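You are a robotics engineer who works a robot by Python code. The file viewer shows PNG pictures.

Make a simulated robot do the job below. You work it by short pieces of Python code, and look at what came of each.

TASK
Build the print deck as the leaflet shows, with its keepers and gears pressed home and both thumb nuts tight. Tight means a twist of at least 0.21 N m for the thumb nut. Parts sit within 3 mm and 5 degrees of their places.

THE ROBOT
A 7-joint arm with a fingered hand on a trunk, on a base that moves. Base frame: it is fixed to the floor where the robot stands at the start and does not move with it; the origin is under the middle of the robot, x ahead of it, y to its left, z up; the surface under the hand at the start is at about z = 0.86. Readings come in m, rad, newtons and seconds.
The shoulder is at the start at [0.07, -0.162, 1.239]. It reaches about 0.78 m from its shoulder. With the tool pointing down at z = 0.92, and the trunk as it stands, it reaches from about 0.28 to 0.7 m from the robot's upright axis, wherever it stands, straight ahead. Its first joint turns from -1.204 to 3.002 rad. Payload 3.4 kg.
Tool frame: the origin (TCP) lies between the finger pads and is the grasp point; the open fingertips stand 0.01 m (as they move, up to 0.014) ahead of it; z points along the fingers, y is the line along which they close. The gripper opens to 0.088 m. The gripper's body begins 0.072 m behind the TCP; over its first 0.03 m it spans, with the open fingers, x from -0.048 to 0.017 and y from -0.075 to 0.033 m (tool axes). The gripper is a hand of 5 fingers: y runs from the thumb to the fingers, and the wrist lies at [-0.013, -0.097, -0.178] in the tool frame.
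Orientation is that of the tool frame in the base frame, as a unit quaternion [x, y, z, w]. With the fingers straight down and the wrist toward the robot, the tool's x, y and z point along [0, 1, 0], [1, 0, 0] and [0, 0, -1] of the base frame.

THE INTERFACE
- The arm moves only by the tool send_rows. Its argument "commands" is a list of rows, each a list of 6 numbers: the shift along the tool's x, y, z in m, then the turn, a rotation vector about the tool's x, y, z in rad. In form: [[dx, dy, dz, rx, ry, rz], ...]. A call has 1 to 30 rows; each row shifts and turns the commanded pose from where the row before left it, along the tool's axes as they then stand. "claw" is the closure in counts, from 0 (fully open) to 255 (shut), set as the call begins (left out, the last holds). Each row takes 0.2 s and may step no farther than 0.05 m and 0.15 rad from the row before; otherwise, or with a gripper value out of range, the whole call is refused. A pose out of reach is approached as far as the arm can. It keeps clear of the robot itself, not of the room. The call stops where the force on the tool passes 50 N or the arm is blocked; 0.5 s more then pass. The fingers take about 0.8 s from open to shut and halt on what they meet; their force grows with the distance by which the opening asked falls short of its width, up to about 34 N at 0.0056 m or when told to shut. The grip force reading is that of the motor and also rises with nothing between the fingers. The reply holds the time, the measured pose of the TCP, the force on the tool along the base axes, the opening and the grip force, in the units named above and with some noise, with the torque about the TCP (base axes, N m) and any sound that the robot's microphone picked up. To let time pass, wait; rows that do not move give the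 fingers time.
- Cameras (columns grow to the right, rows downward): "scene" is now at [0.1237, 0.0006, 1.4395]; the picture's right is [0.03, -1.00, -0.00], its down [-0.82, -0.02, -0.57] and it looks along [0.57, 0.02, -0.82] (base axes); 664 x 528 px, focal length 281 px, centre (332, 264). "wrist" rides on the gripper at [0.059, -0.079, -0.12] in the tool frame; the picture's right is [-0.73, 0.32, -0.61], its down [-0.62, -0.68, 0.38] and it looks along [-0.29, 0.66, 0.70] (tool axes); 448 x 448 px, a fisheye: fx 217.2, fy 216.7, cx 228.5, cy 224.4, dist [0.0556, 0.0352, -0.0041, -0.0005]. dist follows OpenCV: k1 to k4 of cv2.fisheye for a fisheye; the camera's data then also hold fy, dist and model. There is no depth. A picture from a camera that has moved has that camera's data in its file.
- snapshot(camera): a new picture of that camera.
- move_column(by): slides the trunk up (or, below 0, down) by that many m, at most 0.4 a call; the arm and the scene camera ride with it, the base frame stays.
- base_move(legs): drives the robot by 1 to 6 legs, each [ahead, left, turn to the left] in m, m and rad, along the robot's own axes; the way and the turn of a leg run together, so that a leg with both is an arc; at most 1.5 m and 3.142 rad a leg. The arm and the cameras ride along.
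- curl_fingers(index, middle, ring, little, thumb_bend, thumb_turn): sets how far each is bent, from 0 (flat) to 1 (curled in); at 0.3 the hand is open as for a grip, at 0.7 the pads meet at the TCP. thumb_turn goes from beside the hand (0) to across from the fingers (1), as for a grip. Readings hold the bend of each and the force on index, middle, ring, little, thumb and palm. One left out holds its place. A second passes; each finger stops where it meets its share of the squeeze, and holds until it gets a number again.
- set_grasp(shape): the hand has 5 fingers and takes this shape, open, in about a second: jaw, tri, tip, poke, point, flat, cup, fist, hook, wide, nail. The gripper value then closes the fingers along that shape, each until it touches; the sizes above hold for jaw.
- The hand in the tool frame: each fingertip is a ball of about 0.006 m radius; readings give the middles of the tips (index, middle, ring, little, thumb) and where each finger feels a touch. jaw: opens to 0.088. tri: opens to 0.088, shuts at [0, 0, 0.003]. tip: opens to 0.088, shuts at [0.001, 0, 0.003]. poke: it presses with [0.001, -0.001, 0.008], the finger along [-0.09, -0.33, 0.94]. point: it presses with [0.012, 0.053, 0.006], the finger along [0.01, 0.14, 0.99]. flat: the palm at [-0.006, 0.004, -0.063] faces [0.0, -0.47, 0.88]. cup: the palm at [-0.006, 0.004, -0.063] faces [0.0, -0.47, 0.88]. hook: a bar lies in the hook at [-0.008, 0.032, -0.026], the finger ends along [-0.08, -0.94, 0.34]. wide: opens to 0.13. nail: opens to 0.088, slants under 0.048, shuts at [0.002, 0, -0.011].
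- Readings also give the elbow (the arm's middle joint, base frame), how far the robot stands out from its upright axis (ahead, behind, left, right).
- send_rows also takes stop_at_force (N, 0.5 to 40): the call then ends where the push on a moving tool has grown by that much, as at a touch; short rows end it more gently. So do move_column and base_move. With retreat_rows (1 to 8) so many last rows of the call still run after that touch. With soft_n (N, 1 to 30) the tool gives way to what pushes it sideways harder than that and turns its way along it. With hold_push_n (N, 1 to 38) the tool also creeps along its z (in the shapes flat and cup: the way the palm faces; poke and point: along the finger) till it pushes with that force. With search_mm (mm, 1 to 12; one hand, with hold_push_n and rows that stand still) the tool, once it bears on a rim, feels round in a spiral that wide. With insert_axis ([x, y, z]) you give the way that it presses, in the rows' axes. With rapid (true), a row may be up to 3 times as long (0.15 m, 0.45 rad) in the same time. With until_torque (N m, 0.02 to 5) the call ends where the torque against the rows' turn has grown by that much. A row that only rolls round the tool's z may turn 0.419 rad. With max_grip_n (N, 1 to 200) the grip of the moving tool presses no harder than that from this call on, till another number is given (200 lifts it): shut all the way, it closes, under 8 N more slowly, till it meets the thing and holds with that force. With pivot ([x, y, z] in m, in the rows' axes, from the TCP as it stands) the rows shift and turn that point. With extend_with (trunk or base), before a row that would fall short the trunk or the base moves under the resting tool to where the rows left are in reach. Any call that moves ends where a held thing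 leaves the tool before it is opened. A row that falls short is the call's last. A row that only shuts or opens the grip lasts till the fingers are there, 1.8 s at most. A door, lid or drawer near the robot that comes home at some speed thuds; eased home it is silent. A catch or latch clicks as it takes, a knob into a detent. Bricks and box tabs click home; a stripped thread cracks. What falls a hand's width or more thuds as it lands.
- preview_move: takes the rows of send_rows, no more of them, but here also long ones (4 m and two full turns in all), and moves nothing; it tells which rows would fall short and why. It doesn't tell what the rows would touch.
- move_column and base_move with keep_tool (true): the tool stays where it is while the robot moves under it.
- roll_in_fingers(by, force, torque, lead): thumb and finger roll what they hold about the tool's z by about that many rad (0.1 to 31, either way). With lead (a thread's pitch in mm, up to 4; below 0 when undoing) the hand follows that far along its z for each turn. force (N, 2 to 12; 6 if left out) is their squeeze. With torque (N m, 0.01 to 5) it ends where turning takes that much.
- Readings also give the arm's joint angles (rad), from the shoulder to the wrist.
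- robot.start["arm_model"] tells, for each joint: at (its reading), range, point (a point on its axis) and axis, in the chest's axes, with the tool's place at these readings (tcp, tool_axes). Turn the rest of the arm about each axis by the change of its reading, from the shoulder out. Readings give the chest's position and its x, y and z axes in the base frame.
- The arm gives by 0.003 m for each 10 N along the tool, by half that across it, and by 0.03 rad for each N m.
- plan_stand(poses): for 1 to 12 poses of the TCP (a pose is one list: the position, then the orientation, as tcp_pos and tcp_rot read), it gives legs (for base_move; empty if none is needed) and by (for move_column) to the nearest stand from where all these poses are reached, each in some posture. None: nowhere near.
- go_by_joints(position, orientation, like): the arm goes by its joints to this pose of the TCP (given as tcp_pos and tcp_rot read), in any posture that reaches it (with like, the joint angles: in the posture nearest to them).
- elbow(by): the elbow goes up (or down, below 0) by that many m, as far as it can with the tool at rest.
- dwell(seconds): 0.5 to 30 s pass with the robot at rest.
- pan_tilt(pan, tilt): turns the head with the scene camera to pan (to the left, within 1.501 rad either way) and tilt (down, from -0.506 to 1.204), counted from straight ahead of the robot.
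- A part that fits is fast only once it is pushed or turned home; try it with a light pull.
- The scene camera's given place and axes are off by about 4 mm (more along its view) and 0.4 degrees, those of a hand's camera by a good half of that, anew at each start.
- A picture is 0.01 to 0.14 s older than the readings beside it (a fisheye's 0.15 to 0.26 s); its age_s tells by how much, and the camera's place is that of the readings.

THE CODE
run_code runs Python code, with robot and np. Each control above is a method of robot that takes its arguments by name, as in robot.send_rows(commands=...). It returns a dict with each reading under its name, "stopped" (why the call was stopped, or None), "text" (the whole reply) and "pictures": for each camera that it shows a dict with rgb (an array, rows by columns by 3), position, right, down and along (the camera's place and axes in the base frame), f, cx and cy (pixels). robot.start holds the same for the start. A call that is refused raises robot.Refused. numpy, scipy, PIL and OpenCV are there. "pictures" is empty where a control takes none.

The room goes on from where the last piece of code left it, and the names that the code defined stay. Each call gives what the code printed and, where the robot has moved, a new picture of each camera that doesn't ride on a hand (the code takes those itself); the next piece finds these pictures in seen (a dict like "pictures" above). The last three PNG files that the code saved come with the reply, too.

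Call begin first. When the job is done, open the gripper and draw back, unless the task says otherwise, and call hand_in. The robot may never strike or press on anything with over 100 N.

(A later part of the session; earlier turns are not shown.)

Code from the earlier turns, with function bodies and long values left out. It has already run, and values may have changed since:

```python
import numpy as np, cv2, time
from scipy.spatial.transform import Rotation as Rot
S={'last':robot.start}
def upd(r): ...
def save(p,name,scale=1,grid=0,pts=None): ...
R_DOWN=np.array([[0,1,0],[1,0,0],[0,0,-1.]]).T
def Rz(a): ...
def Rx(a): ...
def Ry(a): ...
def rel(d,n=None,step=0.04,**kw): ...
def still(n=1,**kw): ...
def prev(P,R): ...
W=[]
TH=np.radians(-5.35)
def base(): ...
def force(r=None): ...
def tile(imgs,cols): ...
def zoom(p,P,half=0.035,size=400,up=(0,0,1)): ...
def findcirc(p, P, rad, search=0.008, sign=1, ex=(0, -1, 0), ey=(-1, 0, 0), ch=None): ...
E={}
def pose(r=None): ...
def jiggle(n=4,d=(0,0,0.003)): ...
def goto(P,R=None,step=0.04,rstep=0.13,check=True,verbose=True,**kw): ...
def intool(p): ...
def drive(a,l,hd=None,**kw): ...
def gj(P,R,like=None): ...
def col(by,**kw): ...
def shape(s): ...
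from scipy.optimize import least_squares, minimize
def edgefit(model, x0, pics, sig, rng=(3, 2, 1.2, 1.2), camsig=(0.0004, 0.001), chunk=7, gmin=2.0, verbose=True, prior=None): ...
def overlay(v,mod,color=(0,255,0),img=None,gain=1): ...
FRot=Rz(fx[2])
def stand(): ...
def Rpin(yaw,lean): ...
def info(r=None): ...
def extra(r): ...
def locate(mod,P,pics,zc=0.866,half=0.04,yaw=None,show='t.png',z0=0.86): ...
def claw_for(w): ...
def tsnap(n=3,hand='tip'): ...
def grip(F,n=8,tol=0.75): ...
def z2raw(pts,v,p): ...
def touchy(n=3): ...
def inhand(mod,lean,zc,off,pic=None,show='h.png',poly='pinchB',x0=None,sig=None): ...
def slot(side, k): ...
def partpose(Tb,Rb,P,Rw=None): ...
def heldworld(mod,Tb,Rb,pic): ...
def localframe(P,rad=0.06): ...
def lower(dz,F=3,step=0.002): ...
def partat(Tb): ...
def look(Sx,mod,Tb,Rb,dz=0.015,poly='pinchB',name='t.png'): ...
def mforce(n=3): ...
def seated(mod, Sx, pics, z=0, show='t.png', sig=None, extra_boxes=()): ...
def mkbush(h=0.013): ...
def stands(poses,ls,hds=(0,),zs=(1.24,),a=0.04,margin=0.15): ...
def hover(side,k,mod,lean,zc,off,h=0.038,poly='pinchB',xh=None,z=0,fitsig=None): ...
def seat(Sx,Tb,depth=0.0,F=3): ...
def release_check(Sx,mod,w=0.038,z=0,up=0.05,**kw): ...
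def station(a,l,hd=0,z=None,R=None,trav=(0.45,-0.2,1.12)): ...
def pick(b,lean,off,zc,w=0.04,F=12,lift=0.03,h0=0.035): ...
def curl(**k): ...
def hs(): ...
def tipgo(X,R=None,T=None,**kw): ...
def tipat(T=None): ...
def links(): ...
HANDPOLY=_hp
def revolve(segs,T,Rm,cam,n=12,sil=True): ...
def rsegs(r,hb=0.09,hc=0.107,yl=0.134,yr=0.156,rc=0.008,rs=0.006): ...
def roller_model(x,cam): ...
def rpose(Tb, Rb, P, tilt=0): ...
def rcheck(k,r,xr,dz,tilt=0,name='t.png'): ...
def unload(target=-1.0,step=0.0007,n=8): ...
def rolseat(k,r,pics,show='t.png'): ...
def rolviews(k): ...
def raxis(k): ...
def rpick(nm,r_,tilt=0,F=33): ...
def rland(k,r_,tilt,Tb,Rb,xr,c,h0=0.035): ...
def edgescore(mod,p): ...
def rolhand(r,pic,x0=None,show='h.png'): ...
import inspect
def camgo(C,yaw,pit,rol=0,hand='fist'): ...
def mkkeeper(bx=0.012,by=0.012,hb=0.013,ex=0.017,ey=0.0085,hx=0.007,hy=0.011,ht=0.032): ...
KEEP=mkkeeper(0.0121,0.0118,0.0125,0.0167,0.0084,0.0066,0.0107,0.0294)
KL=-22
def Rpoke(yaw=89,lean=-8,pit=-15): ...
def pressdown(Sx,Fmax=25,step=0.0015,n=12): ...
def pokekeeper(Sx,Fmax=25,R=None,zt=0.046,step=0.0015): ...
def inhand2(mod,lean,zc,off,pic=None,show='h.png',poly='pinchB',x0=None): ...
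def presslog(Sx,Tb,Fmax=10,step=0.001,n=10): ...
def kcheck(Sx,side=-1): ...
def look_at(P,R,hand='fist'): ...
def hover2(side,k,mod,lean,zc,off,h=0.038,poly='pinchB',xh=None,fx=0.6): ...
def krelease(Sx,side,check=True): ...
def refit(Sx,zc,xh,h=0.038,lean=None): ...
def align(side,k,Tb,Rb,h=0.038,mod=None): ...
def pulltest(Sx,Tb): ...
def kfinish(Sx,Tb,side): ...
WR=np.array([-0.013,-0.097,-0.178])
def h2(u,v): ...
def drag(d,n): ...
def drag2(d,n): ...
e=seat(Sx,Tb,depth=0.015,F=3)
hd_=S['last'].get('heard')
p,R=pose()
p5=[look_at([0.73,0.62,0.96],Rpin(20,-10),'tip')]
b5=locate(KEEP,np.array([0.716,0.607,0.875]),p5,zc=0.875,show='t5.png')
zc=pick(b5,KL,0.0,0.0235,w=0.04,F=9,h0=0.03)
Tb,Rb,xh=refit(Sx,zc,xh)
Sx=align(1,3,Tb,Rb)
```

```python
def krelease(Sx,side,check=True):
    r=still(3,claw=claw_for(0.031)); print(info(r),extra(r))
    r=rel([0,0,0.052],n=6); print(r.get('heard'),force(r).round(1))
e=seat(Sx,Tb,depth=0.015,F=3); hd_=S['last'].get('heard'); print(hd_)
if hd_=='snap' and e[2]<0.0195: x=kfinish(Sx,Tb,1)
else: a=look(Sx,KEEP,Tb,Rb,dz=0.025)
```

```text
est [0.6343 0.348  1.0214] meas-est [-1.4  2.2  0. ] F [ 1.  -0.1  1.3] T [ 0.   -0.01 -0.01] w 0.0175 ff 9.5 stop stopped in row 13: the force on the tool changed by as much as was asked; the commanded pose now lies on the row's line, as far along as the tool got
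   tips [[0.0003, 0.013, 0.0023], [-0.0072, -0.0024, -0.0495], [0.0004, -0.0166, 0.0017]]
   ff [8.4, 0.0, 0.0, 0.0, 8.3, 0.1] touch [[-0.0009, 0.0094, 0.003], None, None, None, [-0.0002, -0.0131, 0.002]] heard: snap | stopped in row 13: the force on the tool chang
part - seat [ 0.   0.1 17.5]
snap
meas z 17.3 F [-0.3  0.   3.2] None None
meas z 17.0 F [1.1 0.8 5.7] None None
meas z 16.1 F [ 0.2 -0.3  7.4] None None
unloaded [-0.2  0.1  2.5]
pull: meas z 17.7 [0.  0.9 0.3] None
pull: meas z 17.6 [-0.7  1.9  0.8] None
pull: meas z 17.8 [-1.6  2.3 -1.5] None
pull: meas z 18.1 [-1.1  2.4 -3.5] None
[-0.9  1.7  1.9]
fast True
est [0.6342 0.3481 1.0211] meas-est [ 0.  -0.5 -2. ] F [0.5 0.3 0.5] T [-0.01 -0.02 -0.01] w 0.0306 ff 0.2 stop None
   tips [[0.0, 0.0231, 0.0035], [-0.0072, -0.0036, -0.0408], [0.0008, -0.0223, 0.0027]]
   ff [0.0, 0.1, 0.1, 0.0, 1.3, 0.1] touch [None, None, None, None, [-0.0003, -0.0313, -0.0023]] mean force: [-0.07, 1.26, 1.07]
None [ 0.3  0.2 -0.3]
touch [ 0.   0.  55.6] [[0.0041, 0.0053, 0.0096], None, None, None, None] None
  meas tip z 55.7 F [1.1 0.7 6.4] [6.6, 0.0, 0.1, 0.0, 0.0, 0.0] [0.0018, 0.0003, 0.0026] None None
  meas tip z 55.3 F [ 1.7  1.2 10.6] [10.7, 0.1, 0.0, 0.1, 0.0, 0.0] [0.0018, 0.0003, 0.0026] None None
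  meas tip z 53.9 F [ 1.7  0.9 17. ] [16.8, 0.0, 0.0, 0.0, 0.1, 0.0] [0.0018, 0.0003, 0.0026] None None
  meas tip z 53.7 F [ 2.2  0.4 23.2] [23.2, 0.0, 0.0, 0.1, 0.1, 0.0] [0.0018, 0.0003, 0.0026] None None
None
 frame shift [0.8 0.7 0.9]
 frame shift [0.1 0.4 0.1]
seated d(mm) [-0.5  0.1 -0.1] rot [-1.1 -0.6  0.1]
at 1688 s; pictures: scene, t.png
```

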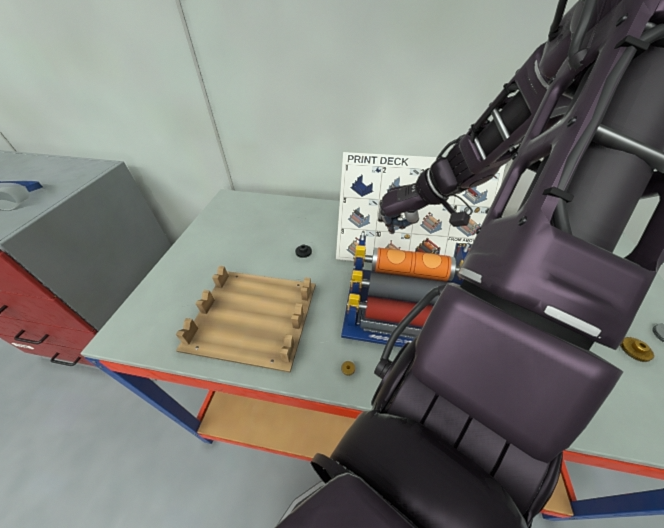

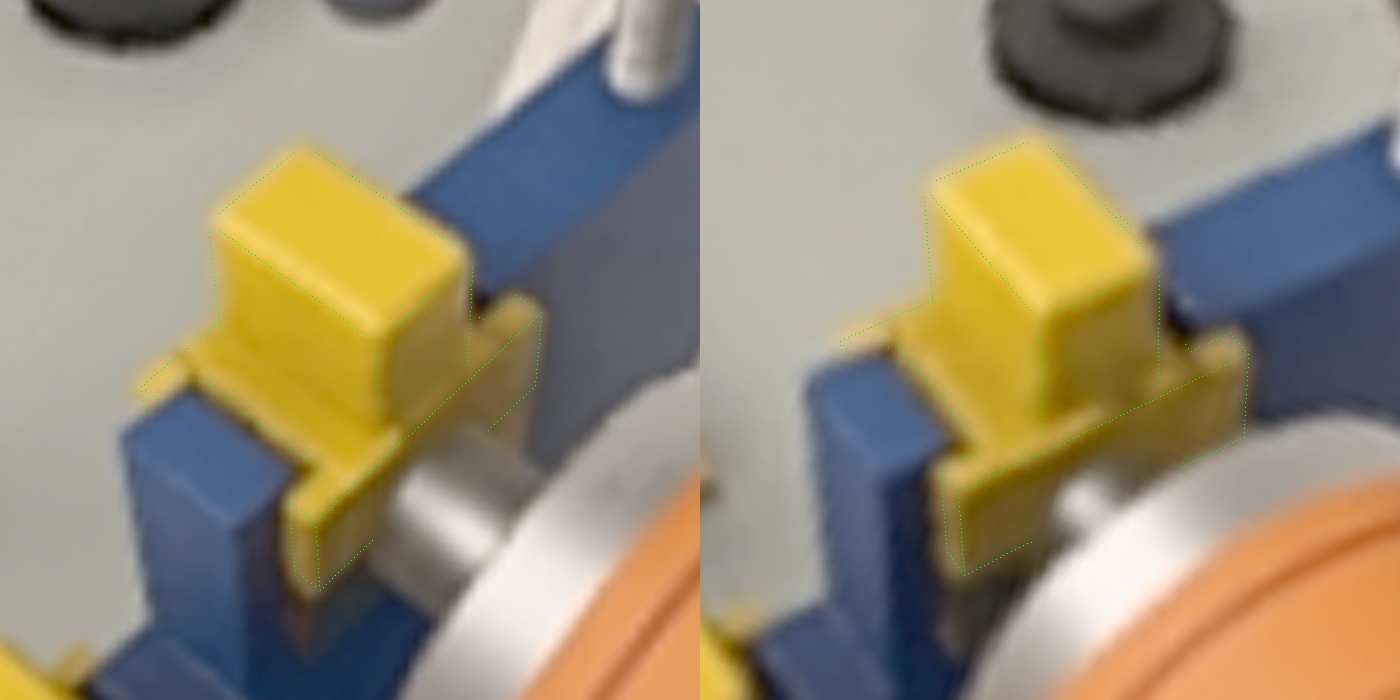

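```python
p,R=pose(); goto([p[0],p[1],1.12],verbose=False); goto([0.62,0.30,1.12],Rpin(45,0),verbose=False); shape('fist')
r=upd(robot.elbow(by=-0.12)); links()
drive(0.055,0.58,base()[2]); links()
gb=np.array([0.765,0.528,0.87])
pg=[look_at([0.80,0.56,0.94],Rpin(30,0))]; links()
pg.append(look_at([0.80,0.56,0.935],Rz(0)@Ry(-25)@R_DOWN)); links()
save(tile([zoom(p,gb,0.04,700,up=(1,0,0.5))['rgb'] for p in pg],2),'t.png')
```

```text
elbow [0.395 0.104 1.463] wrist [0.561 0.224 1.298] q [0.337, 2.433, -1.052, 2.096, -0.745, 0.183, 2.909] chest z 1.252
drive None a,l,hd 0.0538 0.5825 56.32 est [0.6226 0.6054 1.1204] meas-est [0. 0. 0.] F [ 0.8 -1.1 -0.5] T [ 0.01 -0.01  0.01] w 0.0 ff 0.1 stop None
elbow [0.396 0.41  1.464] wrist [0.563 0.528 1.299] q [0.333, 2.435, -1.052, 2.094, -0.742, 0.183, 2.906] chest z 1.252
elbow [0.515 0.441 1.271] wrist [0.721 0.501 1.121] q [-0.175, 1.702, -0.677, 1.138, -0.7, 0.267, 2.756] chest z 1.252
elbow [0.52  0.453 1.273] wrist [0.636 0.547 1.057] q [-0.473, 1.745, -0.559, 1.552, -0.01, -0.792, 2.538] chest z 1.25
at 1703 s; pictures: scene, t.png
```

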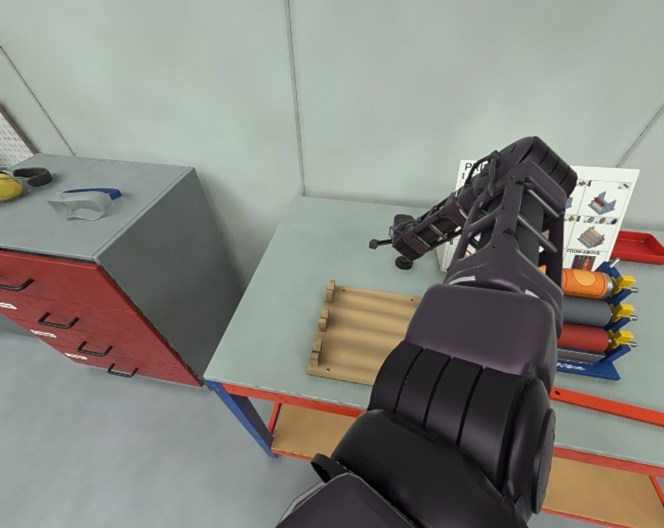

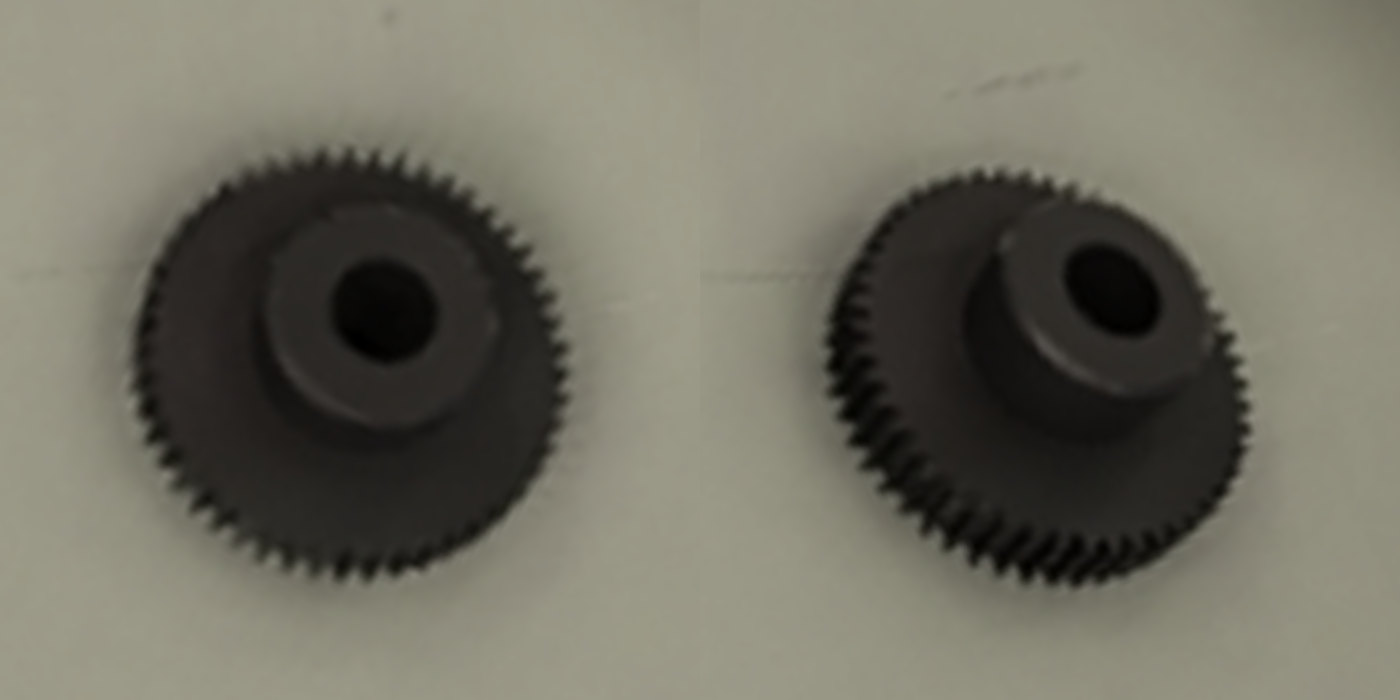

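```python
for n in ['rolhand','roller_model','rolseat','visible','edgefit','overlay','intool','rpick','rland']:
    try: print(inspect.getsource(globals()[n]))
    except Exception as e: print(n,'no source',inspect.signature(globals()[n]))
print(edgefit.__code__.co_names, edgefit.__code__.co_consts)
r=upd(robot.elbow(by=-0.1)); links()
```

```text
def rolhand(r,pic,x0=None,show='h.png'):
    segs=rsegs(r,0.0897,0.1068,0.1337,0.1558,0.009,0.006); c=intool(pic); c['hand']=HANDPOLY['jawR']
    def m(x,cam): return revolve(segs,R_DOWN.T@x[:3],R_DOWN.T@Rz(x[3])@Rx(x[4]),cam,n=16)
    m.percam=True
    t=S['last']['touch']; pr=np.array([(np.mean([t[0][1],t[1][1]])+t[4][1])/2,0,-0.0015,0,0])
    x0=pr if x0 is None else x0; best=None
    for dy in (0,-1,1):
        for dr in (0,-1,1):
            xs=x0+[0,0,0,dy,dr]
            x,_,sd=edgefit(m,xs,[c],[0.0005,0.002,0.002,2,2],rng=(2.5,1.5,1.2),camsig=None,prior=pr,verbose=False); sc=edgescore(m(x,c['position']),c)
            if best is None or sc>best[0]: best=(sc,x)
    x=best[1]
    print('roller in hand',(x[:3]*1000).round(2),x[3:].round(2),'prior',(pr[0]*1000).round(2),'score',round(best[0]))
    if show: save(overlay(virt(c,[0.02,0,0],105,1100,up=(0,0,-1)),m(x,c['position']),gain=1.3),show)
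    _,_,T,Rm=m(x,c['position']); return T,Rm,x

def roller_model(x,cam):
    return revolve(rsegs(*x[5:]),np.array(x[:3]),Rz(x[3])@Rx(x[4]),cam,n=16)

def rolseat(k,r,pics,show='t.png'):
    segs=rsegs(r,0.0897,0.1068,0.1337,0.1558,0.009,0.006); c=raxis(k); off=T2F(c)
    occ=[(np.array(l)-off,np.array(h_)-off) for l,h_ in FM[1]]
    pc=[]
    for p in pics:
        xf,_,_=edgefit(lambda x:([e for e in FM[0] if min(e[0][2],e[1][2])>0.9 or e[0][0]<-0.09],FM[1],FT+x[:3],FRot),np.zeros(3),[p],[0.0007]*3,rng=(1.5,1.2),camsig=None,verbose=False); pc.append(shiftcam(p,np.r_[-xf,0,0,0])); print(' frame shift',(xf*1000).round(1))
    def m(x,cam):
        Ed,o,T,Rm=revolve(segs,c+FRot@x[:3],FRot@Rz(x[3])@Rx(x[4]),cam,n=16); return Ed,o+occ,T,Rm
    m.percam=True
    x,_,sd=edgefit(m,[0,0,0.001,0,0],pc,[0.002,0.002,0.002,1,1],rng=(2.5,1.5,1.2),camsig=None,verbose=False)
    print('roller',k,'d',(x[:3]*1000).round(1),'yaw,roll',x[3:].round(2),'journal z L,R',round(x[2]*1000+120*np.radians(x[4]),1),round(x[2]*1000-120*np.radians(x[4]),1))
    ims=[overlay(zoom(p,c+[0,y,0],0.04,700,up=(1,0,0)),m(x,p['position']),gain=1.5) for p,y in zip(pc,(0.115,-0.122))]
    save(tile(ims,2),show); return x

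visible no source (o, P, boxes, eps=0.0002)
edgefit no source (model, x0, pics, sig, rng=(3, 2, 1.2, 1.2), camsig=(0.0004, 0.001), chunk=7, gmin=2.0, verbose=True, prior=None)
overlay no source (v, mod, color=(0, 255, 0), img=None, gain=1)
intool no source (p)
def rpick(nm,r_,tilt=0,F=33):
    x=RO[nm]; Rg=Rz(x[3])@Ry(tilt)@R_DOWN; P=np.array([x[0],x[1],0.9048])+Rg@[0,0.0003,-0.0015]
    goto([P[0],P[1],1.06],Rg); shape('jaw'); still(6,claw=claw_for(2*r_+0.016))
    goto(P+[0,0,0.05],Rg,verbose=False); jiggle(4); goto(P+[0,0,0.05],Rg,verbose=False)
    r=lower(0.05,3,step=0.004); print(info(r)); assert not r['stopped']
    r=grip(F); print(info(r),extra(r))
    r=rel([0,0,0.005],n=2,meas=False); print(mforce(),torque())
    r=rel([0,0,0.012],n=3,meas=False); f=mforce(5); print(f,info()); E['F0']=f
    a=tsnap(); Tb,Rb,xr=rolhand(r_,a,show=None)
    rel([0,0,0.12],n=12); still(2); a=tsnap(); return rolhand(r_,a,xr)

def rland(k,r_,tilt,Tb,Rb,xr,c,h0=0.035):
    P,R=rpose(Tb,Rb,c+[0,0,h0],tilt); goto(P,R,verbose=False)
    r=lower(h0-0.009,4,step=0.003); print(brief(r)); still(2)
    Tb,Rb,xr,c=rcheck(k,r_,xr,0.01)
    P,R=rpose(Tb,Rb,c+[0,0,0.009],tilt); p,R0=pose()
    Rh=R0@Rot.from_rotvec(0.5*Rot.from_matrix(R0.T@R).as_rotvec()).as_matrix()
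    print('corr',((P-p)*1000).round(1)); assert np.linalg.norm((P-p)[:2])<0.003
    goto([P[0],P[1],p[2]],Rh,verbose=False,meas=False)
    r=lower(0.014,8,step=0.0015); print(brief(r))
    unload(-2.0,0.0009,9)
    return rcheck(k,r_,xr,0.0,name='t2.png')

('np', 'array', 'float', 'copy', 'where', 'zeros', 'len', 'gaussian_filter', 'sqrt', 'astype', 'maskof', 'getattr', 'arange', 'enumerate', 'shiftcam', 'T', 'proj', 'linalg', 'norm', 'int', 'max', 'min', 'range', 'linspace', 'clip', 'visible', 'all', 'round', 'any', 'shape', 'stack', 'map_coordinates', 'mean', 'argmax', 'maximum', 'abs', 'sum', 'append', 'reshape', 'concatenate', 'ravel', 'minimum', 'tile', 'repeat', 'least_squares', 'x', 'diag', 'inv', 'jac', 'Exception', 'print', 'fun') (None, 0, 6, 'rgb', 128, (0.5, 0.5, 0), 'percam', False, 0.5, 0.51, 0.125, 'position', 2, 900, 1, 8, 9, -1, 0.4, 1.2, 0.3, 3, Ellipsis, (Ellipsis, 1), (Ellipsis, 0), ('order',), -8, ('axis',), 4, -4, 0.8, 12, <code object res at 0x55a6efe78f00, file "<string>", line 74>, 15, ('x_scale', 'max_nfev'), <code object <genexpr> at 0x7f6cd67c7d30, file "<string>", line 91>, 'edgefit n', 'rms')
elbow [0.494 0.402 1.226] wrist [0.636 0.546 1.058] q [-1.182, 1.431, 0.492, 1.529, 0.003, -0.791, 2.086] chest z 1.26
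at 1706 s; pictures: scene
```

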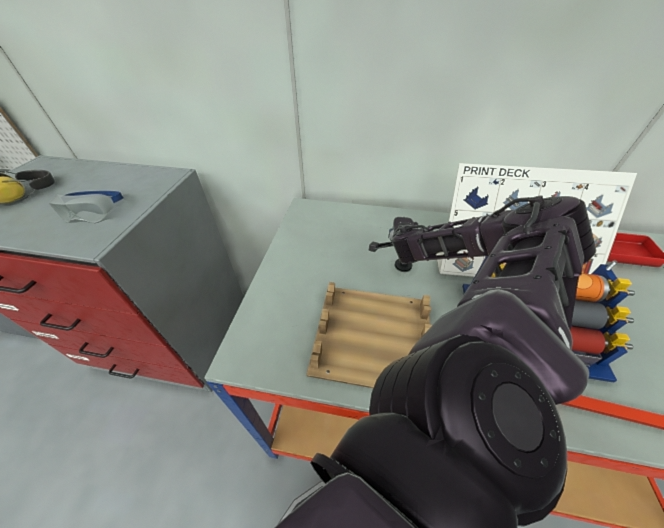

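```python
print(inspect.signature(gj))
rel([0,0,0.04]); col(0.12); goto([0.68,0.68,1.17],Rpin(30,0),verbose=False); links()
```

```text
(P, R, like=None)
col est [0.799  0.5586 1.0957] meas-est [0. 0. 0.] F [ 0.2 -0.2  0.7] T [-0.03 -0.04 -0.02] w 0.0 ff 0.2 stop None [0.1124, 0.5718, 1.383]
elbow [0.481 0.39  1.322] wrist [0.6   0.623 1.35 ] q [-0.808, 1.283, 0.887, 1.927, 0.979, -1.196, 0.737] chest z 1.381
at 1711 s; pictures: scene
```

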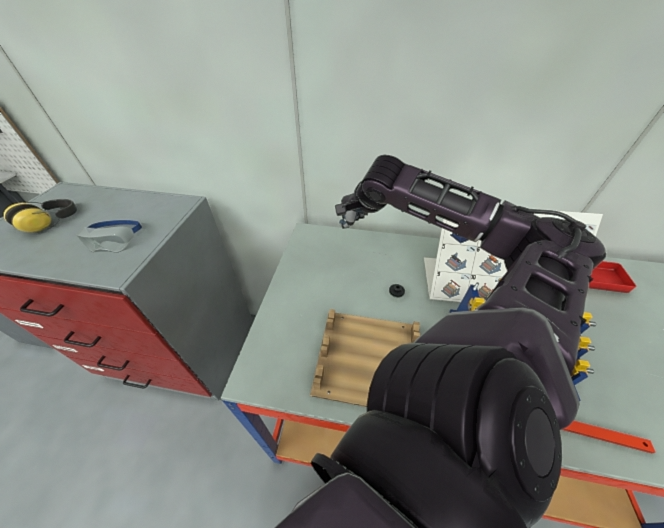

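```python
r=gj([0.68,0.68,1.2],Rpin(30,0),like=[1.3,1.7,-1.3,1.9,1.2,-1.1,0.7]); links()
RV=Rx(90)  # model y -> world z
print(RV@[0,1,0])
def gearm(T,Rm,cam,R=0.025,t=0.008,rh=0.0125,H=0.021,rb=0.006,n=20):
    Ed,occ,T,Rm=revolve([(0,t,R),(t,H,rh)],np.array(T),Rm,cam,n=n)
    an=np.linspace(0,2*np.pi,13); pts=np.stack([rb*1.017*np.cos(an),np.full(13,H+0.0003),rb*1.017*np.sin(an)],1); Ed+=list(zip(pts[:-1],pts[1:]))
    return Ed,occ,T,Rm
def gm(x,cam): return gearm([x[0],x[1],0.86],RV,cam,*x[2:])
gm.percam=True
c=[findcirc(p,[0.765,0.528,0.882],0.006,search=0.01) for p in pg]; print(c)
x,_,sd=edgefit(gm,[c[0][0][0],c[0][0][1],0.025,0.008,0.0125,0.022,0.006],pg,[0.002,0.002,0.002,0.003,0.002,0.003,0.001],verbose=False); print(x.round(4),sd.round(4))
save(tile([overlay(zoom(p,gb,0.04,700,up=(1,0,0.5)),gm(x,p['position']),gain=2) for p in pg],2),'t.png')
```

```text
gj est [0.6788 0.6797 1.2   ] meas-est [0. 0. 0.] F [-0.2 -0.9 -0.5] T [-0.01 -0.01  0.05] w 0.0 ff 0.1 stop None [1.14, 1.799, -1.223, 1.929, 1.157, -0.993, 0.855]
elbow [0.485 0.387 1.404] wrist [0.601 0.622 1.379] q [1.14, 1.799, -1.223, 1.929, 1.157, -0.993, 0.855] chest z 1.376
[0. 0. 1.]
[(array([0.7655, 0.5266, 0.882 ]), np.float64(0.005910056891307137), np.float64(5.109986482484057)), (array([0.7658, 0.5259, 0.882 ]), np.float64(0.005990492123079815), np.float64(5.3864747143946845))]
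[0.7661 0.5258 0.0256 0.007  0.013  0.0199 0.0061] [0.0004 0.0004 0.0001 0.0005 0.0001 0.0003 0.0001]
at 1714 s; pictures: scene, t.png
```

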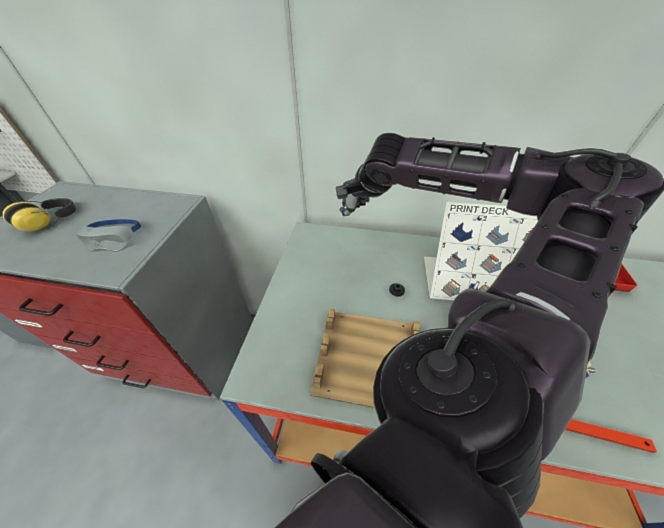

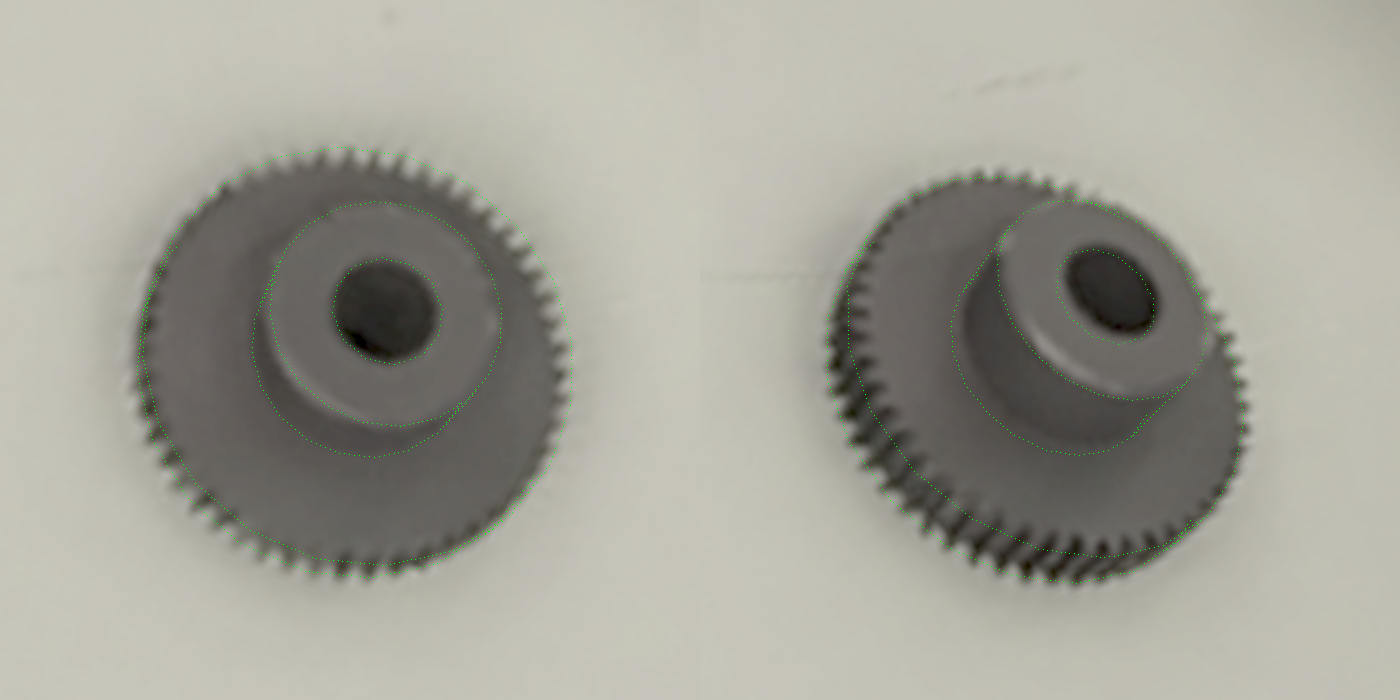

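```python
def Rgear(roll=0): return FRot@Ry(-roll)@Rz(-90)@Ry(90)@R_DOWN
print(Rgear(20).round(2), Rgear(20)@WR)
print([j['range'] for j in robot.start['arm_model']['joints']] if 'joints' in robot.start['arm_model'] else robot.start['arm_model'])
def shaftend(k): return raxis(k)+FRot@[0,-0.1558,0]
for roll in (0,20,45):
    poses=[(shaftend(k)+[0,dy,0],Rgear(roll)) for k in (1,3) for dy in (-0.08,0.008)]
    print('roll',roll); stands(poses,[-0.5,-0.4,-0.3,-0.2,-0.1,0.0,0.1],hds=(0,30,60),zs=(1.24,),a=0.04)
```

```text
[[ 0.94  0.34  0.01]
 [-0.01 -0.    1.  ]
 [ 0.34 -0.94 -0.  ]] [-0.0473 -0.1775  0.0867]
{'at': [2.37609, 0.37629, -1.92946, 2.26003, 1.49435, -1.24599, 1.87187], 'range': [[-1.15192, 2.96706], [-0.40143, 2.56563], [-2.56563, 2.56563], [0.03491, 2.51327], [-2.86234, 2.86234], [-1.41372, 1.41372], [-3.00197, 3.00197]], 'point': [[0.0693, -0.0938, 0.0001], [0.0693, -0.1604, 0.0002], [0.129, -0.1943, 0.0624], [0.2823, -0.2488, 0.2077], [0.3029, -0.1655, 0.1872], [0.2975, -0.0047, 0.112], [0.3306, -0.0048, 0.0681]], 'axis': [[0.0, -1.0, 0.0011], [0.7215, -0.0007, -0.6925], [0.644, -0.3667, 0.6714], [-0.5863, 0.3272, 0.7411], [-0.0303, 0.9053, -0.4236], [0.7624, 0.295, 0.576], [0.6029, -0.0006, -0.7978]], 'slides': [False, False, False, False, False, False, False], 'tcp': [0.3946, 0.0078, -0.0657], 'tool_axes': [[0.0017, 1.0, 0.0005], [1.0, -0.0017, 0.0014], [0.0014, 0.0004, -1.0]]}
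roll 0
z 1.24 hd 0 -0.50:299 -0.40:169 -0.30:81 -0.20:17 -0.10:0 0.00:0 0.10:0
z 1.24 hd 30 -0.50:103 -0.40:41 -0.30:0 -0.20:0 -0.10:0 0.00:0 0.10:0
z 1.24 hd 60 -0.50:26 -0.40:0 -0.30:0 -0.20:1 -0.10:0 0.00:0 0.10:0
roll 20
z 1.24 hd 0 -0.50:279 -0.40:191 -0.30:75 -0.20:0 -0.10:0 0.00:0 0.10:0
z 1.24 hd 30 -0.50:89 -0.40:20 -0.30:0 -0.20:0 -0.10:0 0.00:0 0.10:0
z 1.24 hd 60 -0.50:10 -0.40:0 -0.30:0 -0.20:0 -0.10:0 0.00:0 0.10:0
roll 45
z 1.24 hd 0 -0.50:238 -0.40:144 -0.30:68 -0.20:0 -0.10:0 0.00:0 0.10:0
z 1.24 hd 30 -0.50:83 -0.40:8 -0.30:0 -0.20:0 -0.10:0 0.00:0 0.10:0
z 1.24 hd 60 -0.50:0 -0.40:0 -0.30:0 -0.20:0 -0.10:0 0.00:0 0.10:0
at 1714 s; pictures: none, as the robot has not moved
```

```python
GB=x.copy()
goto([0.74,0.56,1.1],Rpin(30,0),verbose=False); col(1.22-stand()[3]); links()
shape('tri'); r=still(4,claw=claw_for(0.034)); print(r['fingertips'])
a=look_at([0.775,0.53,0.93],Rpin(30,0),'tip'); links()
c=findcirc(a,[GB[0],GB[1],0.8805],0.006,search=0.006); print(c)
save(zoom(a,gb,0.05,800,up=(1,0,0.5)),'t.png'); save(a['rgb'],'raw.png',2)
```

```text
col est [0.7407 0.5597 0.9397] meas-est [0. 0. 0.] F [-0.7  0.3 -0.2] T [ 0.01  0.01 -0.01] w 0.0 ff 0.0 stop None [0.1098, 0.5725, 1.2199]
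elbow [0.472 0.372 1.244] wrist [0.661 0.504 1.118] q [1.117, 1.857, -1.662, 1.557, 1.415, -0.433, 0.443] chest z 1.22
[[0.0073, 0.0227, 0.0029], [-0.0071, 0.0231, 0.003], [-0.0207, -0.0061, -0.0458], [-0.0309, -0.0064, -0.0516], [0.0001, -0.0237, 0.0038]]
elbow [0.482 0.384 1.231] wrist [0.697 0.472 1.108] q [1.185, 1.794, -1.761, 1.304, 1.862, -0.41, -0.04] chest z 1.22
(array([0.7669, 0.5249, 0.8805]), np.float64(0.006010886972675124), np.float64(4.498873185588241))
at 1724 s; pictures: scene, t.png, raw.png
```

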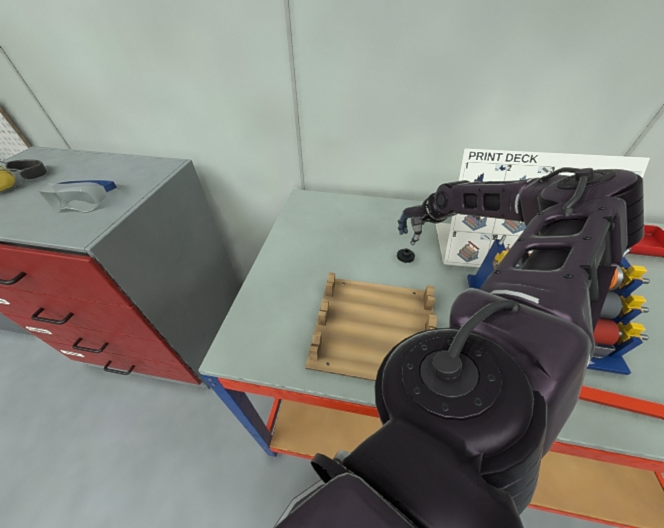

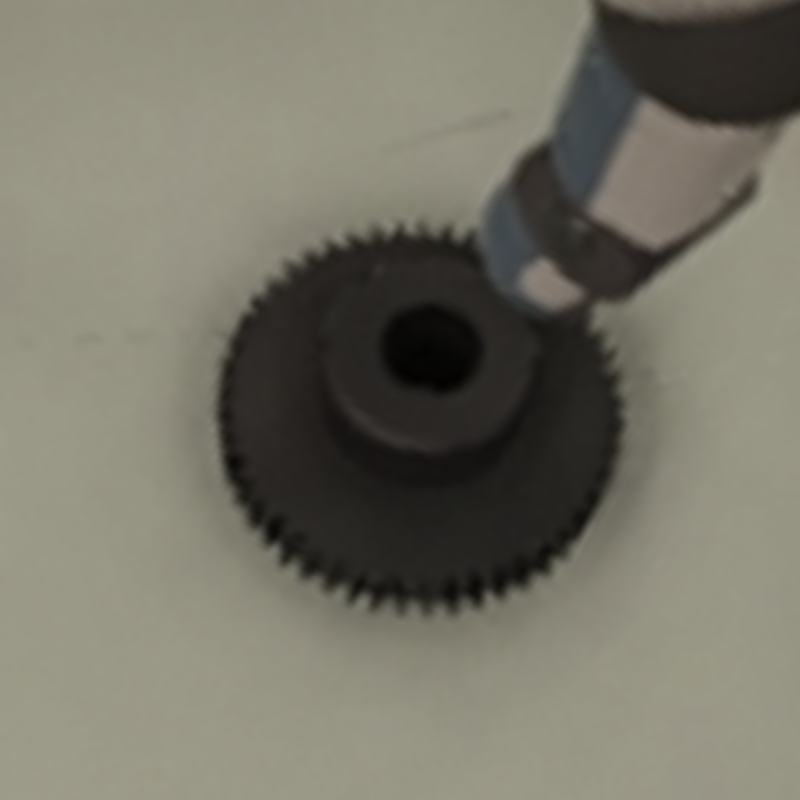

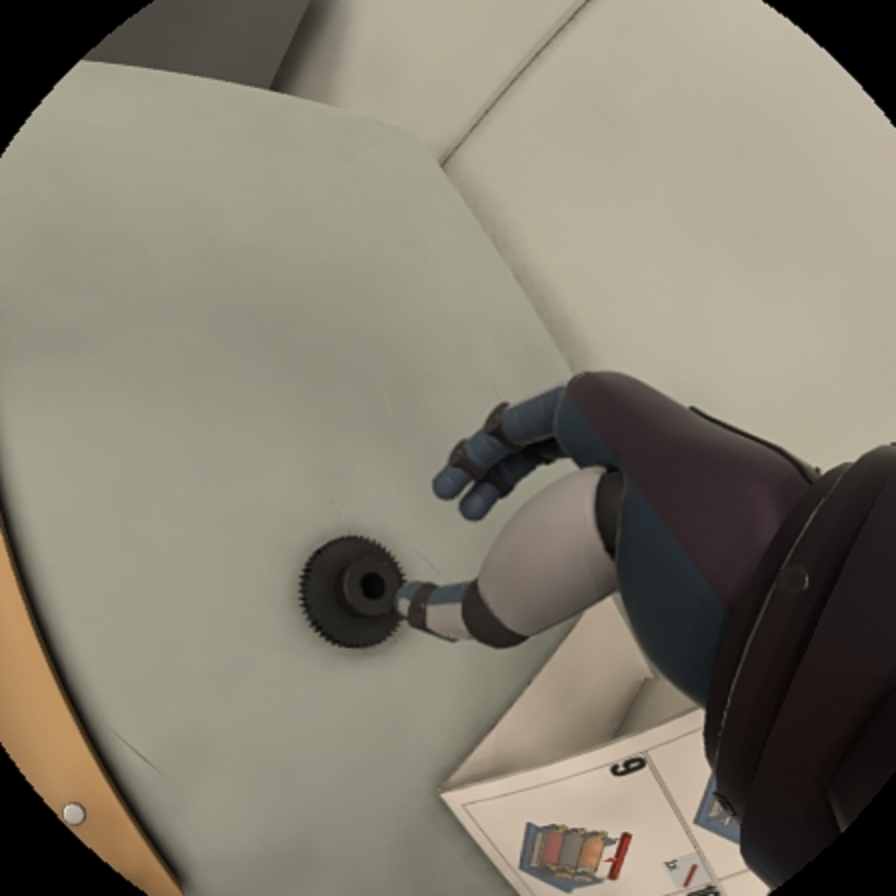

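```python
def gpick(c,yaw,F=14,w=0.034,lift=0.04,zt=0.878):
    Rg=Rpin(yaw,0); P=np.array([c[0],c[1],zt])+Rg@[0,0.0003,0]
    still(1,claw=claw_for(w)); goto(P+[0,0,0.025],Rg,verbose=False); jiggle(3); goto(P+[0,0,0.025],Rg,verbose=False)
    r=lower(0.028,1.6,step=0.003); print(info(r)[:110],extra(r)[:300]); z=pose()[0][2]
    assert z<zt+0.004
    rel([0,0,0.0008],meas=False)
    r=grip(F); print(info(r),extra(r)); zg=pose()[0][2]
    r=rel([0,0,lift],n=6,meas=False); f=mforce(6); print(f.round(2),info(),extra(S['last'])); E['F0']=f
    return zg-0.86
zg=gpick([0.7665,0.5254],30); print(zg)
a=tsnap(4); save(zoom(intool(a),[0,0,0.008],0.04,800,up=(0,0,-1)),'h.png'); save(a['rgb'],'raw.png',2,grid=0)
```

```text
est [0.7668 0.5255 0.8796] meas-est [-0.9 -0.4  0. ] F [0.2 0.6 1.2] T [-0.   -0.06  0.01] w 0.034 ff 0.2 stop stopped in row 10: the force on the tool changed by as much as was asked; the commanded pose now lies on the row's line, as far along as the tool got
est [0.7668 0.5254 0.8804] meas-est [ 0.  -0.5 -0. ] F [-0.1  0.6 -0.3] T [0.02 0.01 0.  ] w 0.0191 ff 14.1 stop None
   tips [[0.0073, 0.0155, 0.0027], [-0.0068, 0.0139, 0.0037], [0.0003, -0.0162, 0.0025]]
   ff [6.2, 5.1, 0.0, 0.1, 12.6, 0.0] touch [[0.0069, 0.0126, 0.0029], [-0.0049, 0.0107, 0.0032], None, None, [0.0006, -0.0124, 0.0026]] mean force: [0.09, -0.16, 0.16]
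[-0.07 -0.01 -0.09] est [0.7667 0.5256 0.9205] meas-est [-0.1  0.8  0.4] F [0.3 0.2 0.1] T [-0.02 -0.   -0.02] w 0.0191 ff 13.8 stop None
   tips [[0.0068, 0.0172, 0.0034], [-0.0084, 0.0139, 0.0023], [-0.0009, -0.0153, 0.0017]]
   ff [6.7, 5.8, 0.1, 0.0, 12.8, 0.0] touch [[0.0072, 0.012, 0.004], [-0.005, 0.0109, 0.0042], None, None, [0.0009, -0.0119, 0.0016]] mean force: [-0.07, 0.0, -0.09]
0.020400000000000085
at 1734 s; pictures: scene, h.png, raw.png
```

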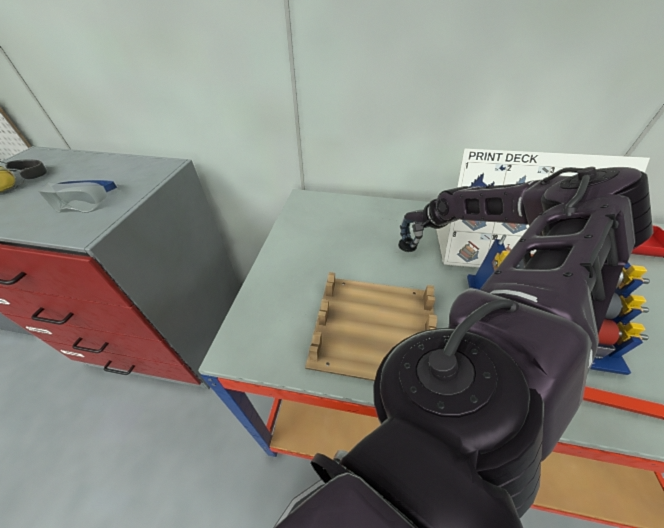

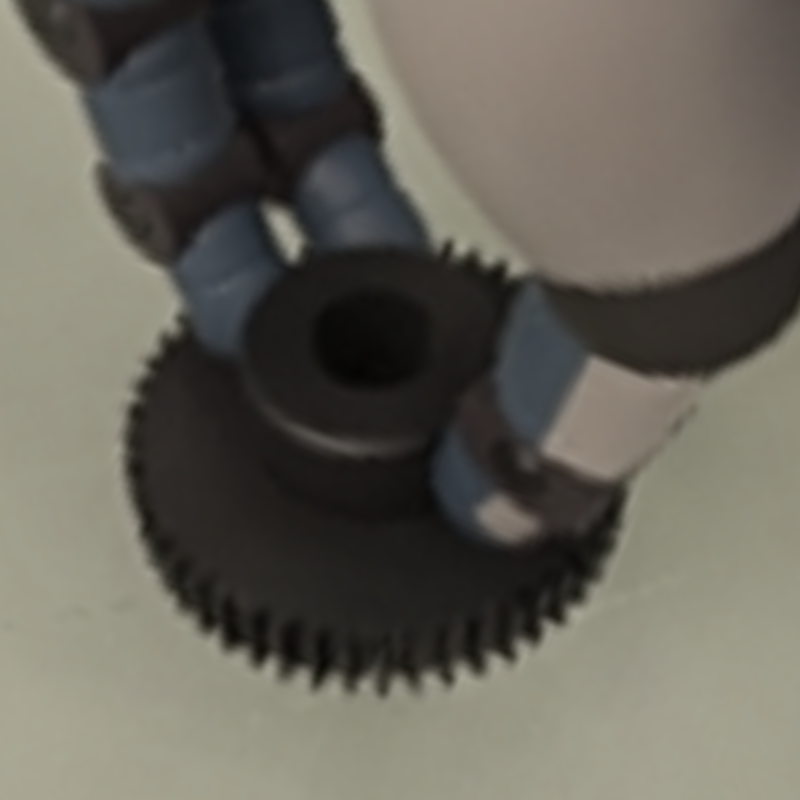

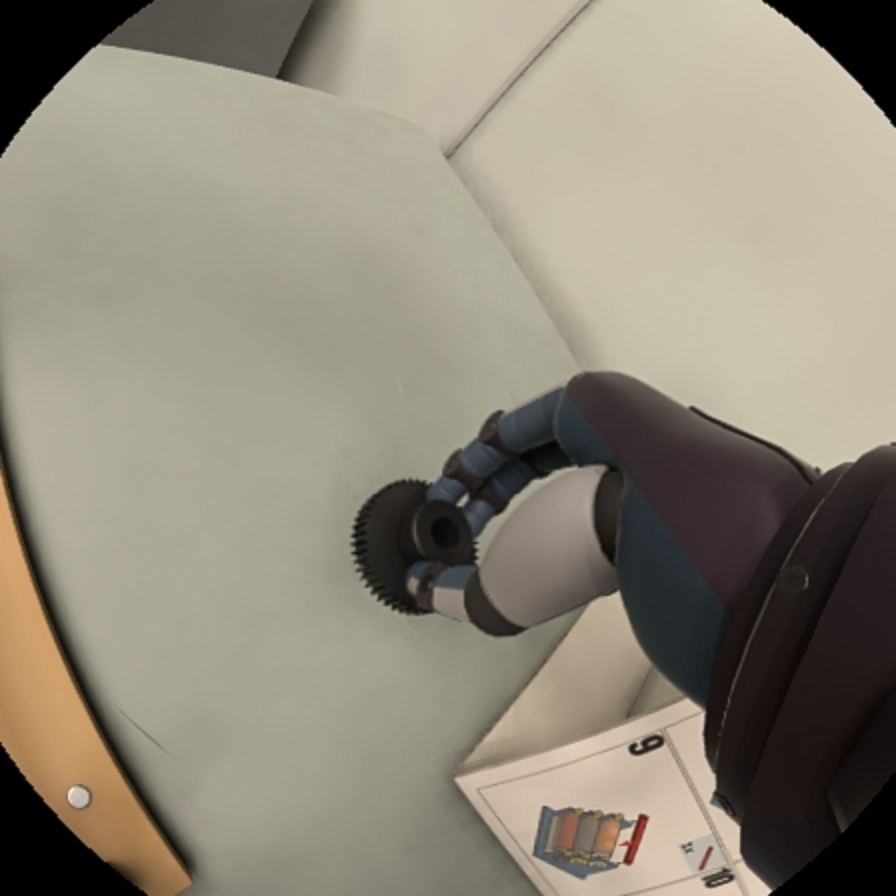

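```python
HANDPOLY['triG']=np.array([(213,245),(222,228),(247,205),(283,185),(320,185),(448,228),(448,448),(375,448),(350,350),(305,300),(255,320),(232,312),(204,299),(202,282),(235,279),(236,256),(228,251)],np.float32)
goto([0.70,0.60,1.0],verbose=False); col(0.04); goto([0.56,0.70,1.12],Rpin(30,0),verbose=False); links()
drive(0.035,0.56,base()[2]); drive(0.035,-0.15,TH+np.radians(30)); links(); print(stand(),pose())
r=still(2); print(extra(r))
print(prev([0.545,-0.08,1.0],Rgear(20)))
```

```text
col est [0.7014 0.5981 1.0405] meas-est [0. 0. 0.] F [ 0.  -0.1  0.6] T [-0.03  0.02 -0.03] w 0.0176 ff 13.8 stop None [0.111, 0.5716, 1.26]
elbow [0.477 0.381 1.3  ] wrist [0.48  0.644 1.3  ] q [1.093, 1.838, -0.998, 2.393, 1.129, -1.302, 1.232] chest z 1.259
drive None a,l,hd 0.034 0.5602 55.98 est [0.5411 0.6806 1.1198] meas-est [0. 0. 0.] F [-0.3  0.1  0.1] T [ 0.   -0.02  0.02] w 0.0184 ff 14.2 stop None
drive None a,l,hd 0.0419 -0.1526 25.32 est [ 0.5353 -0.3052  1.1213] meas-est [0. 0. 0.] F [ 0.6  0.3 -1.1] T [0.03 0.   0.03] w 0.0184 ff 14.2 stop None
elbow [ 0.301 -0.54   1.3  ] wrist [ 0.438 -0.316  1.301] q [1.093, 1.838, -0.998, 2.395, 1.127, -1.304, 1.234] chest z 1.259
[ 0.0425 -0.153  30.6747  1.2592] (array([ 0.5353, -0.3052,  1.1213]), array([[ 0.0198,  0.9998,  0.0013],
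       [ 0.9998, -0.0198,  0.0043],
       [ 0.0043,  0.0012, -1.    ]]))
mean force: [0.13, 0.02, -0.35]
every row is in reach
fingertips at the last pose, as now bent (base frame): [[0.547, -0.13, 0.987], [0.532, -0.128, 0.985], [0.509, -0.184, 0.997], [0.499, -0.188, 0.993], [0.53, -0.129, 1.015]]
at 1746 s; pictures: scene
```

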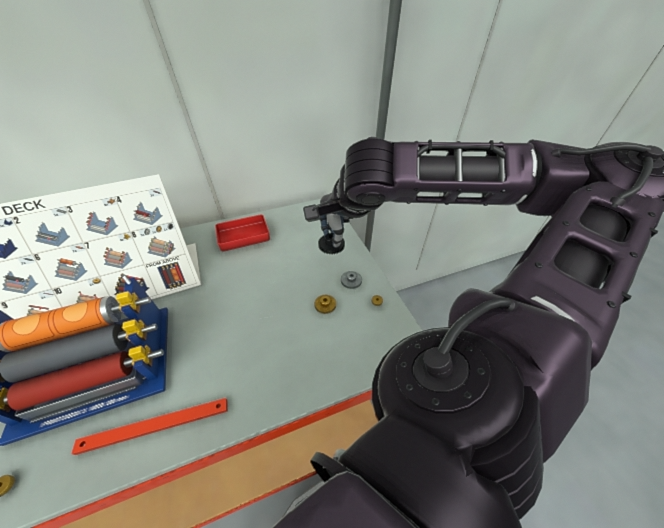

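```python
upd(robot.pan_tilt(pan=-0.1,tilt=0.85))
goto([0.56,-0.12,0.97],Rpin(0,0),verbose=False); links()
goto([0.55,-0.06,0.96],Rgear(20),verbose=False,rstep=0.1); links(); r=still(3); print(extra(r)); jiggle(3)
GD={'black':(0.0256,0.009,0.013,0.0215,0.006)}
def ginhand(dims,zg,pic=None,x0=None,show='h.png'):
    pic=pic or tsnap(4); c=intool(pic); c['hand']=HANDPOLY['triG']
    R0=Rx(-90)  # model y -> tool -z
    def m(x,cam):
        Rm=Rot.from_rotvec([x[3],x[4],0]).as_matrix()@R0
        return gearm(np.array([x[0],x[1],0.003+x[2]])-Rm@[0,zg-0.003,0],Rm,cam,*dims)
    m.percam=True
    ts=[]
    for i in range(3):
        t=still(1).get('touch')
        if t and t[0] and t[1] and t[4]: ts.append([t[0],t[1],t[4]])
    ts=np.mean(ts,0); cc=least_squares(lambda q:np.linalg.norm(ts[:,:2]-q,axis=1)-0.0126,[0,0]).x
    pr=np.array([cc[0],cc[1],0,0,0]); best=None
    for ax in (0,-0.06,0.06):
        for ay in (0,-0.06,0.06):
            xs=(pr if x0 is None else x0)+[0,0,0,ax,ay]
            x,_,sd=edgefit(m,xs,[c],[0.0007,0.0005,0.0008,0.08,0.08],rng=(2.5,1.5,1.2),camsig=None,prior=pr,verbose=False); sc=edgescore(m(x,c['position']),c)
            if best is None or sc>best[0]: best=(sc,x,sd)
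    x=best[1]; print('gear in hand',(x[:3]*1000).round(2),np.degrees(x[3:]).round(1),'touch centre',(cc*1000).round(2),'sd',(best[2]*1000).round(1))
    if show: save(overlay(zoom(c,[0,0,0.008],0.04,800,up=(0,0,-1)),m(x,c['position']),gain=1.8),show)
    _,_,T,Rm=m(x,c['position']); return T,Rm,x
Tg,Rg_,xg=ginhand(GD['black'],zg); save(W[-1]['rgb'],'raw.png',2)
```

```text
elbow [ 0.478 -0.32   1.335] wrist [ 0.463 -0.134  1.15 ] q [-1.141, 2.37, 0.529, 2.149, 0.709, -1.094, 2.244] chest z 1.26
Traceback (most recent call last):
  File "code189", line 4, in <module>
    goto([0.55,-0.06,0.96],Rgear(20),verbose=False,rstep=0.1); links(); r=still(3); print(extra(r)); jiggle(3)
    ~~~~^^^^^^^^^^^^^^^^^^^^^^^^^^^^^^^^^^^^^^^^^^^^^^^^^^^^^
RuntimeError: NOT IN REACH: would fall short: row 15, 16, 17, 18, 19, 20 (row 15: joint 1, 7 at its end (1 is at the shoulder); short by 0.003 m and 0.07 rad; another posture of the arm reaches the last pose; with extend_with the robot looks for a place from which the rows are in reach)
at 1752 s; pictures: scene
```

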